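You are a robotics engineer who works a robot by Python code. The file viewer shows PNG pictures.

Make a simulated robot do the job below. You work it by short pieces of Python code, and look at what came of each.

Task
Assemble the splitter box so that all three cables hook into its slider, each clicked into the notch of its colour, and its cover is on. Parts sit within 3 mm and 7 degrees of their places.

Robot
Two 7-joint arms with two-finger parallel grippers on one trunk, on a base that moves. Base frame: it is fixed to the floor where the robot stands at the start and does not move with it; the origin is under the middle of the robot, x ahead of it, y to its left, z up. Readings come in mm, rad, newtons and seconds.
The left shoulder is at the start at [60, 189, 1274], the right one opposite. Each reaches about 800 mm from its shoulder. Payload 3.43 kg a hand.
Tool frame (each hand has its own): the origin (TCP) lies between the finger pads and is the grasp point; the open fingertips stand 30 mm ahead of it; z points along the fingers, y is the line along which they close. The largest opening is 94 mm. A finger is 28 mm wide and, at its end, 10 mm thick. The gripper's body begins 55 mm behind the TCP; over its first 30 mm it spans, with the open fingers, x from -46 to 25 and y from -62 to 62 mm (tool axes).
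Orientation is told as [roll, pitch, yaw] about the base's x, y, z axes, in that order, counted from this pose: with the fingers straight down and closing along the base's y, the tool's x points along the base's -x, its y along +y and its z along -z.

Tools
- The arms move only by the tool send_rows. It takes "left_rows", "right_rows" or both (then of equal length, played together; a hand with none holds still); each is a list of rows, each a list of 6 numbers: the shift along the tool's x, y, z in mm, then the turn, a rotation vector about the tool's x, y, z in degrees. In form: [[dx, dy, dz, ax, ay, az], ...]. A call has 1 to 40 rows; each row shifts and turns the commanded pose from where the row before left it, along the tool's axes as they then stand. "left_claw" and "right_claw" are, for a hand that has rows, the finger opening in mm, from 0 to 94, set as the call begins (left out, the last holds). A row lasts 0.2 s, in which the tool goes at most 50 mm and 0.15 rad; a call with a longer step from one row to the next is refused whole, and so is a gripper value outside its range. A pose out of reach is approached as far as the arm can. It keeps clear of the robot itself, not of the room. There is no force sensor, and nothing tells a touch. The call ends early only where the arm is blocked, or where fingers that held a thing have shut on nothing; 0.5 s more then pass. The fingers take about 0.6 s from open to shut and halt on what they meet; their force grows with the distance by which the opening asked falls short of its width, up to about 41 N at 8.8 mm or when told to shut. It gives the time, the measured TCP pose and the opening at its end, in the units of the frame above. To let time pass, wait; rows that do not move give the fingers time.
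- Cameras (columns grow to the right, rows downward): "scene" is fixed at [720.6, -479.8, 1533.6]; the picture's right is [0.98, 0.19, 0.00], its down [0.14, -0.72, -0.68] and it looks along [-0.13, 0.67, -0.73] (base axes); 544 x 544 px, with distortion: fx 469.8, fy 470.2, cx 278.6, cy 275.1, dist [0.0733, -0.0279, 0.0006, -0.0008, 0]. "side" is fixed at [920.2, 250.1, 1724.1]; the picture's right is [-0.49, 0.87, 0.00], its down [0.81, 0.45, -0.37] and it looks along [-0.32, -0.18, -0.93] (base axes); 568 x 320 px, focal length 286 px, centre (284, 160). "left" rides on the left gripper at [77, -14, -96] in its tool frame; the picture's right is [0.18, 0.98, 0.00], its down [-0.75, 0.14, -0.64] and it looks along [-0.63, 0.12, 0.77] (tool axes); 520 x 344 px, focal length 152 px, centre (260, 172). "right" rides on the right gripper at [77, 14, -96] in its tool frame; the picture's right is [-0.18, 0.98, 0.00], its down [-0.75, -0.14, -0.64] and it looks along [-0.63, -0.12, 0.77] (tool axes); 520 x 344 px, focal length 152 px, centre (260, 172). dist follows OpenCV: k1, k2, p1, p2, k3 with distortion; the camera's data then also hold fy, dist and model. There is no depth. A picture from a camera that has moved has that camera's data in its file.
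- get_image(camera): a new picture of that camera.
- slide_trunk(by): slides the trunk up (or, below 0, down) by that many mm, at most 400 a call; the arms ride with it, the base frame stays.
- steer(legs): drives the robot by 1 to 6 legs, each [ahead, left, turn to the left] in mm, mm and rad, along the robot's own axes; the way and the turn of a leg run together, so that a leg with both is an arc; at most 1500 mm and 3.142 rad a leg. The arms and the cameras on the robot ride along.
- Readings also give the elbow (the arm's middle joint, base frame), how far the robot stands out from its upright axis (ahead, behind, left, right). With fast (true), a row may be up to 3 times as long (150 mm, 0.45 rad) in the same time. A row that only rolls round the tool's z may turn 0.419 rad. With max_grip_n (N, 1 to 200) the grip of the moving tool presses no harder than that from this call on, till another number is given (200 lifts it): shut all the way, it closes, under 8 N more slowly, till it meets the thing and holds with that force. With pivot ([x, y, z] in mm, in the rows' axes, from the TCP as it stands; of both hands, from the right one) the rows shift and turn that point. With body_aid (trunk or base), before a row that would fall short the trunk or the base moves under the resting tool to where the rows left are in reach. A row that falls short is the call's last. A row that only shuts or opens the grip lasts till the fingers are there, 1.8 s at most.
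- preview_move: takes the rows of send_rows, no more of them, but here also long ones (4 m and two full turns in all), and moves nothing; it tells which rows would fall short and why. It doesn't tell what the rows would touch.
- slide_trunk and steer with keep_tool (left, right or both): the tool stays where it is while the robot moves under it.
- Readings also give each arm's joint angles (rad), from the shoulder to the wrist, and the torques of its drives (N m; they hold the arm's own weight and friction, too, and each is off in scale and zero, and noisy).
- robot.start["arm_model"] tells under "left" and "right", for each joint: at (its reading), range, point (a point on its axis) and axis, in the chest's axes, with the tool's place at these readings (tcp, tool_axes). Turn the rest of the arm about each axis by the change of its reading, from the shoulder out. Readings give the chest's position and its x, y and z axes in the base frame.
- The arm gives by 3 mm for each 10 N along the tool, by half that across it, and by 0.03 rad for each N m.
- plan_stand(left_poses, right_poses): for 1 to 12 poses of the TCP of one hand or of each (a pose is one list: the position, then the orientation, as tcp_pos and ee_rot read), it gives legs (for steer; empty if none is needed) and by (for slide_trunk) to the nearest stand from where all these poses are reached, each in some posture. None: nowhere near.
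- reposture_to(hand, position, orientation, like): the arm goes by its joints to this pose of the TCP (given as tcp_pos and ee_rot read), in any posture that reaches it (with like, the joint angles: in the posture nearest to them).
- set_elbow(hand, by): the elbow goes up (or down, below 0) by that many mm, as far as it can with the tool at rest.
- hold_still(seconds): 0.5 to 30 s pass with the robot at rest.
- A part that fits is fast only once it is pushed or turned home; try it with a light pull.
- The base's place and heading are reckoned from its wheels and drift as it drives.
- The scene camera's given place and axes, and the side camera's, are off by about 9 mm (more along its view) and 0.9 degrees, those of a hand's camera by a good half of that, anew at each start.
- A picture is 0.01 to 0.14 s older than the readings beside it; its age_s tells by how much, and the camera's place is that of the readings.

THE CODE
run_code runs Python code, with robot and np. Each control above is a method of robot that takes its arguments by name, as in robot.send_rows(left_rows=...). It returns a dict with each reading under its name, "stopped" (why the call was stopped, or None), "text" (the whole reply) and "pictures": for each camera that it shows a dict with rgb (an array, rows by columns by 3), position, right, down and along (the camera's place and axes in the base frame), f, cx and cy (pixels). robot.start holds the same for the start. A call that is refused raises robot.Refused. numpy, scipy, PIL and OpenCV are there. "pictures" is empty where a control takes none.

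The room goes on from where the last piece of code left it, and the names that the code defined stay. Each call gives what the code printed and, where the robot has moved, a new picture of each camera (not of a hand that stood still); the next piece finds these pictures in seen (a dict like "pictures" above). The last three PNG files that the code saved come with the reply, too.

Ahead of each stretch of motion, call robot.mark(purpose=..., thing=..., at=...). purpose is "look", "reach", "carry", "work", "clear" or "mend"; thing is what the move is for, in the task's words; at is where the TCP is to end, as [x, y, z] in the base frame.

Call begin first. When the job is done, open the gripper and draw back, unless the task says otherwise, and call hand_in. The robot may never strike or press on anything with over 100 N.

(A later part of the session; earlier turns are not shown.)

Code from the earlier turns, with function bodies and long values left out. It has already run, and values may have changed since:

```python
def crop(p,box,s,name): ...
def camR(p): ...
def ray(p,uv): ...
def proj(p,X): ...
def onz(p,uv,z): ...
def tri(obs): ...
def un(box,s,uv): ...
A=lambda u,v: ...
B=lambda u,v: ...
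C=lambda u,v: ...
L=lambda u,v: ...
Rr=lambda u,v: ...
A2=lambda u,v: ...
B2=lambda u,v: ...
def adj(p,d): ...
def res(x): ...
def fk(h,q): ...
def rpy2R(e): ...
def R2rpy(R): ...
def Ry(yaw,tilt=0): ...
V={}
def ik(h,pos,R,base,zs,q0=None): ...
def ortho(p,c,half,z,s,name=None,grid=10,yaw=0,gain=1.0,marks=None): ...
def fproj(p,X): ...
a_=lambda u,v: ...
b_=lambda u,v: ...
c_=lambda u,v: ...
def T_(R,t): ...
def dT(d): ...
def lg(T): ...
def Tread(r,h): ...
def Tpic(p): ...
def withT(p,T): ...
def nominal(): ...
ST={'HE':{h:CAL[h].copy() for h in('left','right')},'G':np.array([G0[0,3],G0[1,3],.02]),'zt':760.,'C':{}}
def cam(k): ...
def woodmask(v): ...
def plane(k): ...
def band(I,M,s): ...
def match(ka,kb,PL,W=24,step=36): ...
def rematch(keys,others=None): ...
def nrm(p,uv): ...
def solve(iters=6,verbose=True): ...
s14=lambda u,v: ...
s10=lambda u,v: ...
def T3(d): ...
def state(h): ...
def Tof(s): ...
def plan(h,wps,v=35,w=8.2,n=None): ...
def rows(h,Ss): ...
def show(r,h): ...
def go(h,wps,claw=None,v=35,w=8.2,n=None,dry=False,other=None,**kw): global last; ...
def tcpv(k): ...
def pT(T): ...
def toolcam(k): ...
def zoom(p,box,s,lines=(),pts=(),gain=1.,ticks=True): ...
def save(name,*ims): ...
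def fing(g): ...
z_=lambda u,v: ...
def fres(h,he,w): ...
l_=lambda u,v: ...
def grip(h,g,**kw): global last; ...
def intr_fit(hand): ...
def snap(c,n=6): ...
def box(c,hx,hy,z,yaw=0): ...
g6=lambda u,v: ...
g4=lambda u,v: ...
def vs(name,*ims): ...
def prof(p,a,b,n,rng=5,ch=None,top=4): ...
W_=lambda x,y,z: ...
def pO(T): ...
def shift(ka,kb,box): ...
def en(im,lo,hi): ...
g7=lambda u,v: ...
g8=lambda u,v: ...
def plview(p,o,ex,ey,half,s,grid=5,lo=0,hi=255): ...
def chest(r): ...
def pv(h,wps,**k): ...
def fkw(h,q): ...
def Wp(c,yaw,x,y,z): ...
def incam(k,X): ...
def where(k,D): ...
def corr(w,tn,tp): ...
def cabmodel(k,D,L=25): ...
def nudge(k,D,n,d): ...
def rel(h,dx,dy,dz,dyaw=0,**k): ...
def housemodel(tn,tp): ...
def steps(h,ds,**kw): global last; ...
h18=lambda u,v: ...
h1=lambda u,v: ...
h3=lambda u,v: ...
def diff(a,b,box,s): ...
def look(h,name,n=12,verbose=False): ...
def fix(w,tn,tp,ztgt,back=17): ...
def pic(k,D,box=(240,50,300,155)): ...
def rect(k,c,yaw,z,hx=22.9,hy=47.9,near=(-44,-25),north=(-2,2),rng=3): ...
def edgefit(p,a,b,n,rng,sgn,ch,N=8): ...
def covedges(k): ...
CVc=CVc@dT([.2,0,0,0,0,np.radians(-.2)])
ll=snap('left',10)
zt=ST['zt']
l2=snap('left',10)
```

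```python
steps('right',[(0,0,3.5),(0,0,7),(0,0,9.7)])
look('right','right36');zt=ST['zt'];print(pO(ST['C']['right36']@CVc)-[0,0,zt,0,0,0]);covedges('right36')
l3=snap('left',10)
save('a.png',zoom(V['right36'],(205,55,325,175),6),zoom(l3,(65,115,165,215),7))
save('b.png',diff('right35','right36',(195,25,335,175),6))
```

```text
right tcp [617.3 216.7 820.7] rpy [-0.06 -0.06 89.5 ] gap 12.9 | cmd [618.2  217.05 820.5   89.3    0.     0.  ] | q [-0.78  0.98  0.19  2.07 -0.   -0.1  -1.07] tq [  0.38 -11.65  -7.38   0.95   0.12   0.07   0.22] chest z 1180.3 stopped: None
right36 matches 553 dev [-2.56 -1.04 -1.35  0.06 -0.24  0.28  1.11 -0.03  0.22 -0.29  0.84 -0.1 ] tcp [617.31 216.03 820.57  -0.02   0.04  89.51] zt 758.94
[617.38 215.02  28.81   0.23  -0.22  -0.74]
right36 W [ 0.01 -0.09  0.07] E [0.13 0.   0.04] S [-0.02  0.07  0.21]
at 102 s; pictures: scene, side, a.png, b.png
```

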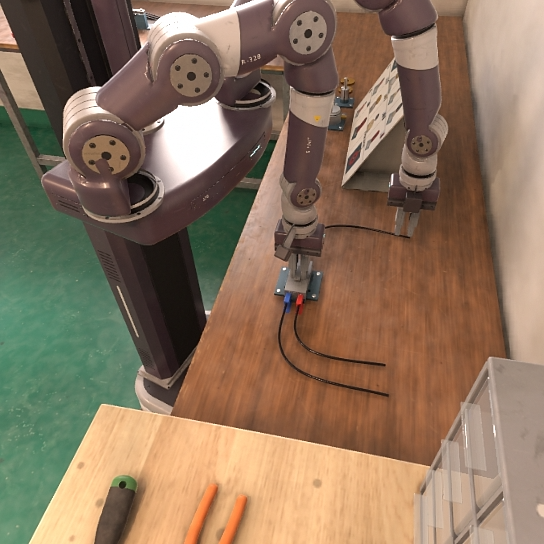

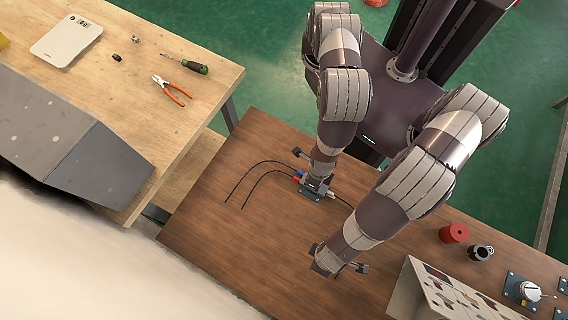

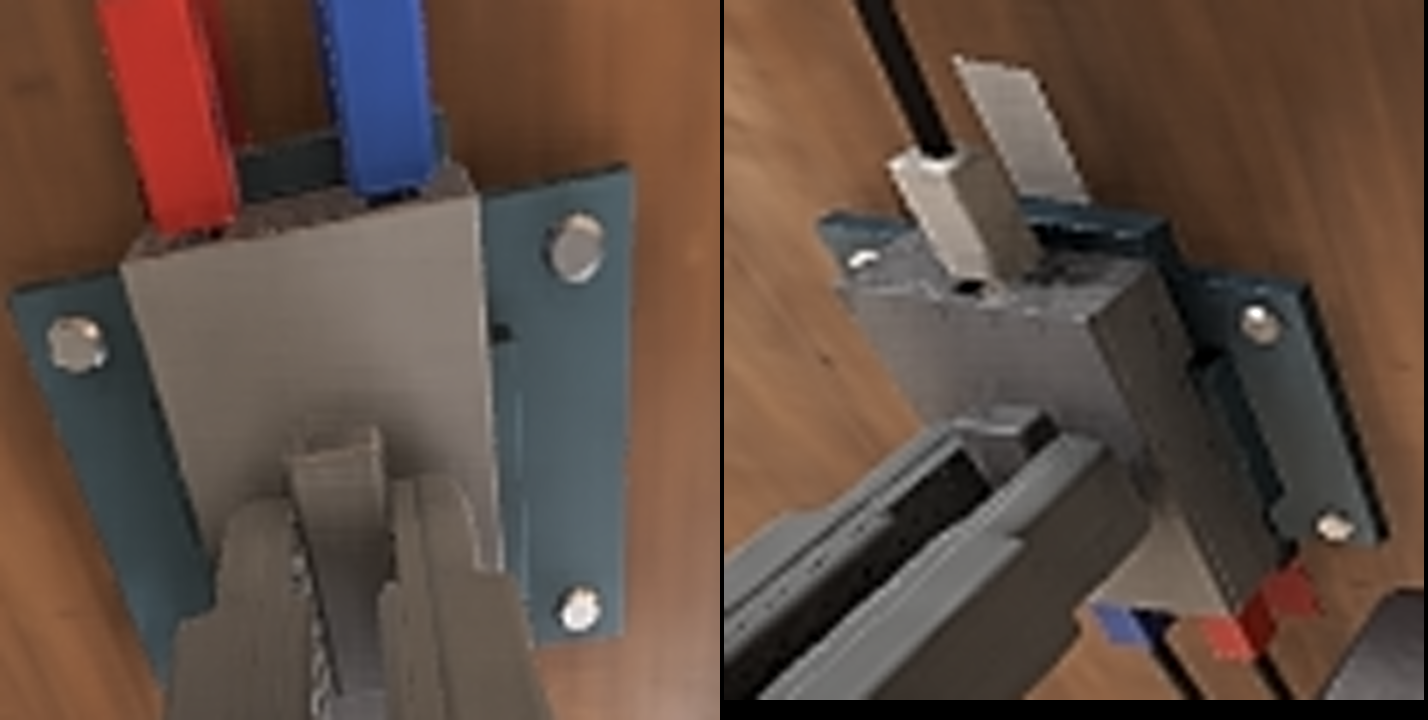

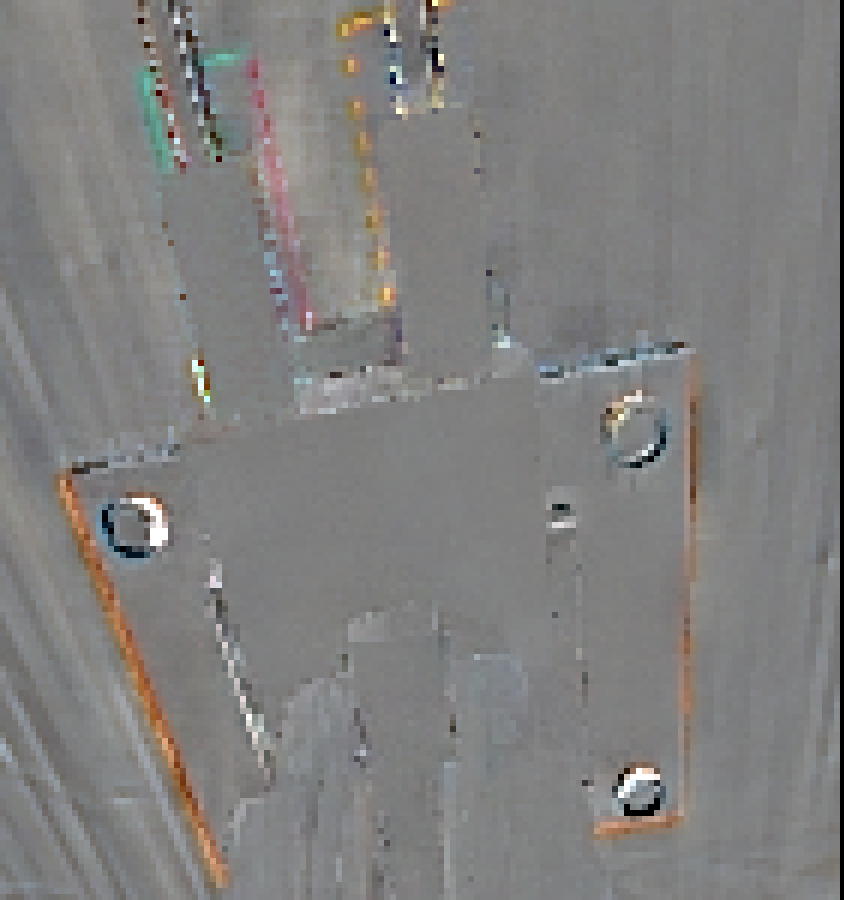

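```python
steps('right',[(0,0,-2),(0,0,-4)])
robot.mark(purpose='clear',thing='cover',at=[640,225,930])
grip('right',45)
r=go('right',[(618.5,217,850,89.3),(640,225,930,89.3)])
look('right','right37');look('left','left29');zt=ST['zt']
sc=snap('scene',3)
save('a.png',zoom(V['right37'],(215,55,325,185),6),zoom(V['left29'],(65,115,175,225),7))
save('b.png',*[ortho(p,(617.3,215.3),(34,80),zt+26.4,6,grid=10,gain=1.2) for p in[cam('right37'),cam('left29'),withT(sc,ST['C']['scene0'])]])
```

```text
right tcp [617.5 216.  817.5] rpy [ 0.    0.11 89.5 ] gap 12.9 | cmd [618.2  217.05 816.5   89.3    0.     0.  ] | q [-0.79  0.99  0.19  2.06  0.04 -0.1  -1.11] tq [ -0.41 -10.62  -7.03   0.38  -0.18  -0.11   0.35] chest z 1180.5 stopped: None
right tcp [617.5 216.4 817. ] rpy [ 0.06  0.23 89.61] gap 44.7 | cmd [618.2  217.05 816.5   89.3    0.     0.  ] | q [-0.79  0.99  0.19  2.06  0.04 -0.09 -1.11] tq [  0.84 -11.33  -6.28   0.7    0.03  -0.21   0.18] chest z 1180.4 stopped: None
right tcp [638.  226.  929.2] rpy [ 0.06  0.11 89.5 ] gap 44.7 | cmd [640.  225.  930.   89.3   0.    0. ] | q [-0.78  0.69  0.07  2.18 -0.02  0.2  -1.06] tq [ 0.15 -9.69 -7.46 -1.2  -0.01 -0.06  0.19] chest z 1180.4 stopped: None
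right37 matches 754 dev [-2.85  0.14 -0.46 -0.03  0.55  0.22 -1.41  0.85 -2.8   0.35  1.48 -0.01] tcp [637.5  226.86 930.88   0.02   0.28  89.5 ] zt 758.94
left29 matches 492 dev [ 0.17 -0.61 -0.59 -0.02 -0.38 -0.14 -1.44 -0.93  0.78 -0.59  1.03  0.58] tcp [829.24 341.44 866.24   0.01   0.   -90.36] zt 758.92
at 105 s; pictures: scene, right, side, a.png, b.png
```

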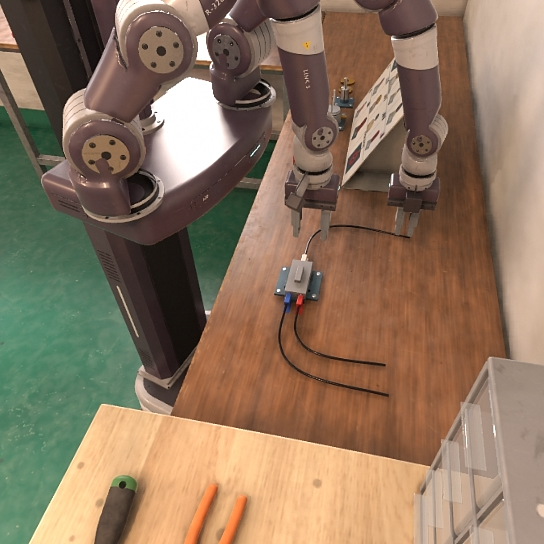

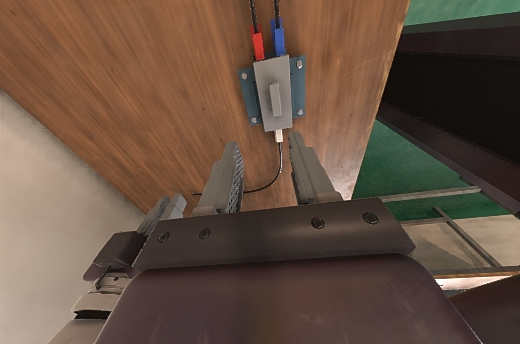

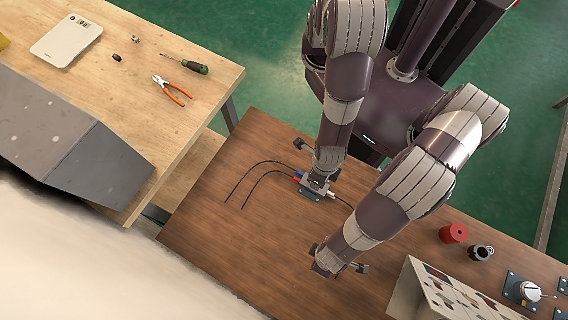

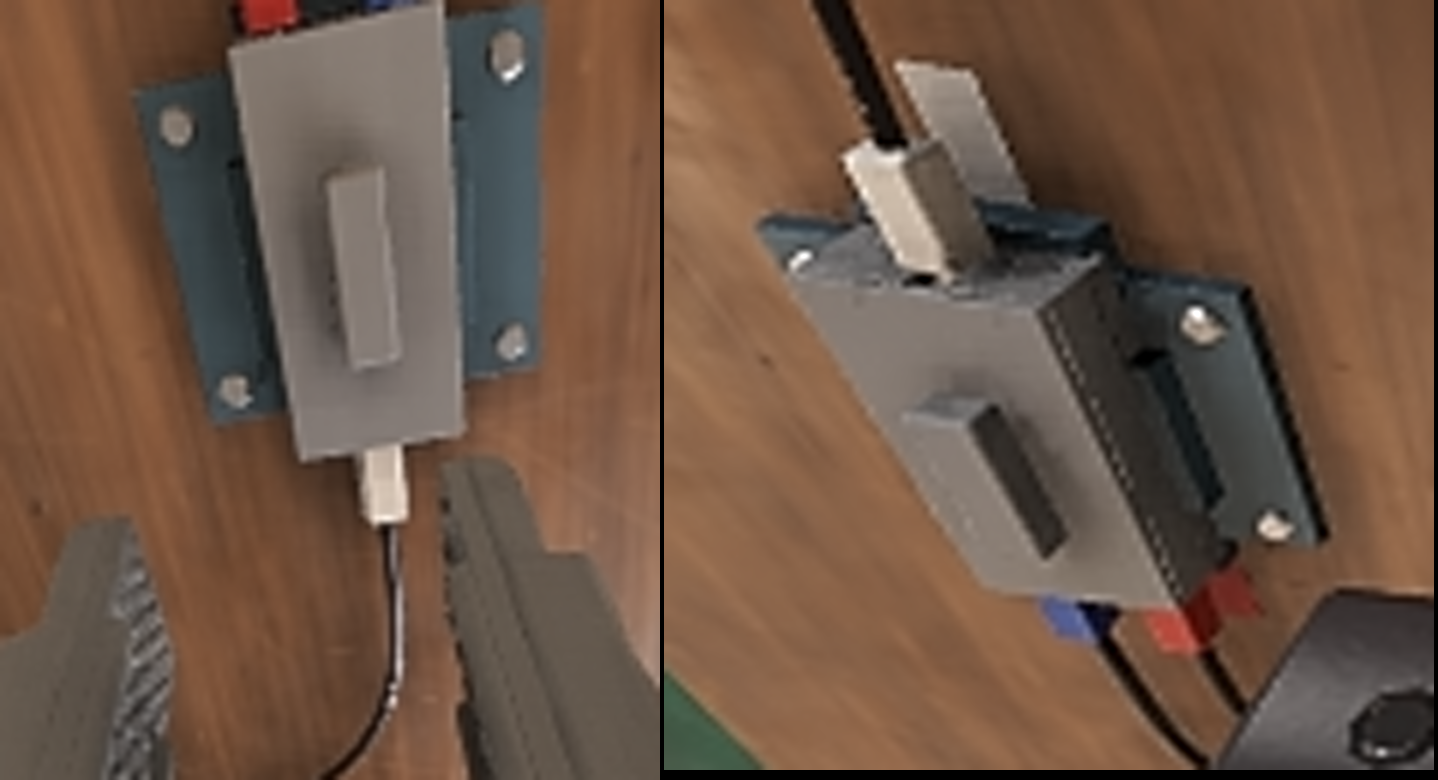

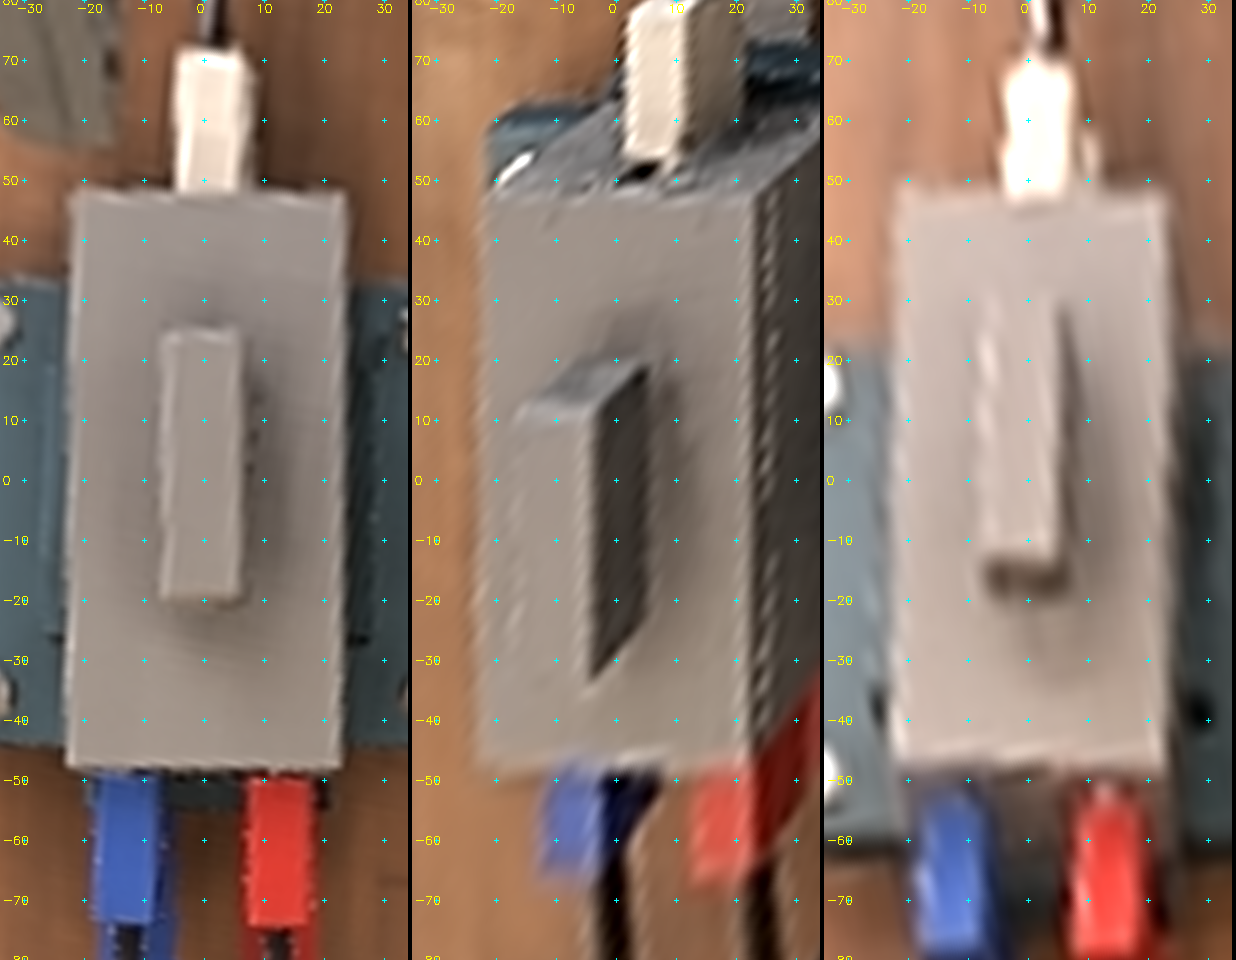

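Request:
hand_in()

```text
Handed in.
```

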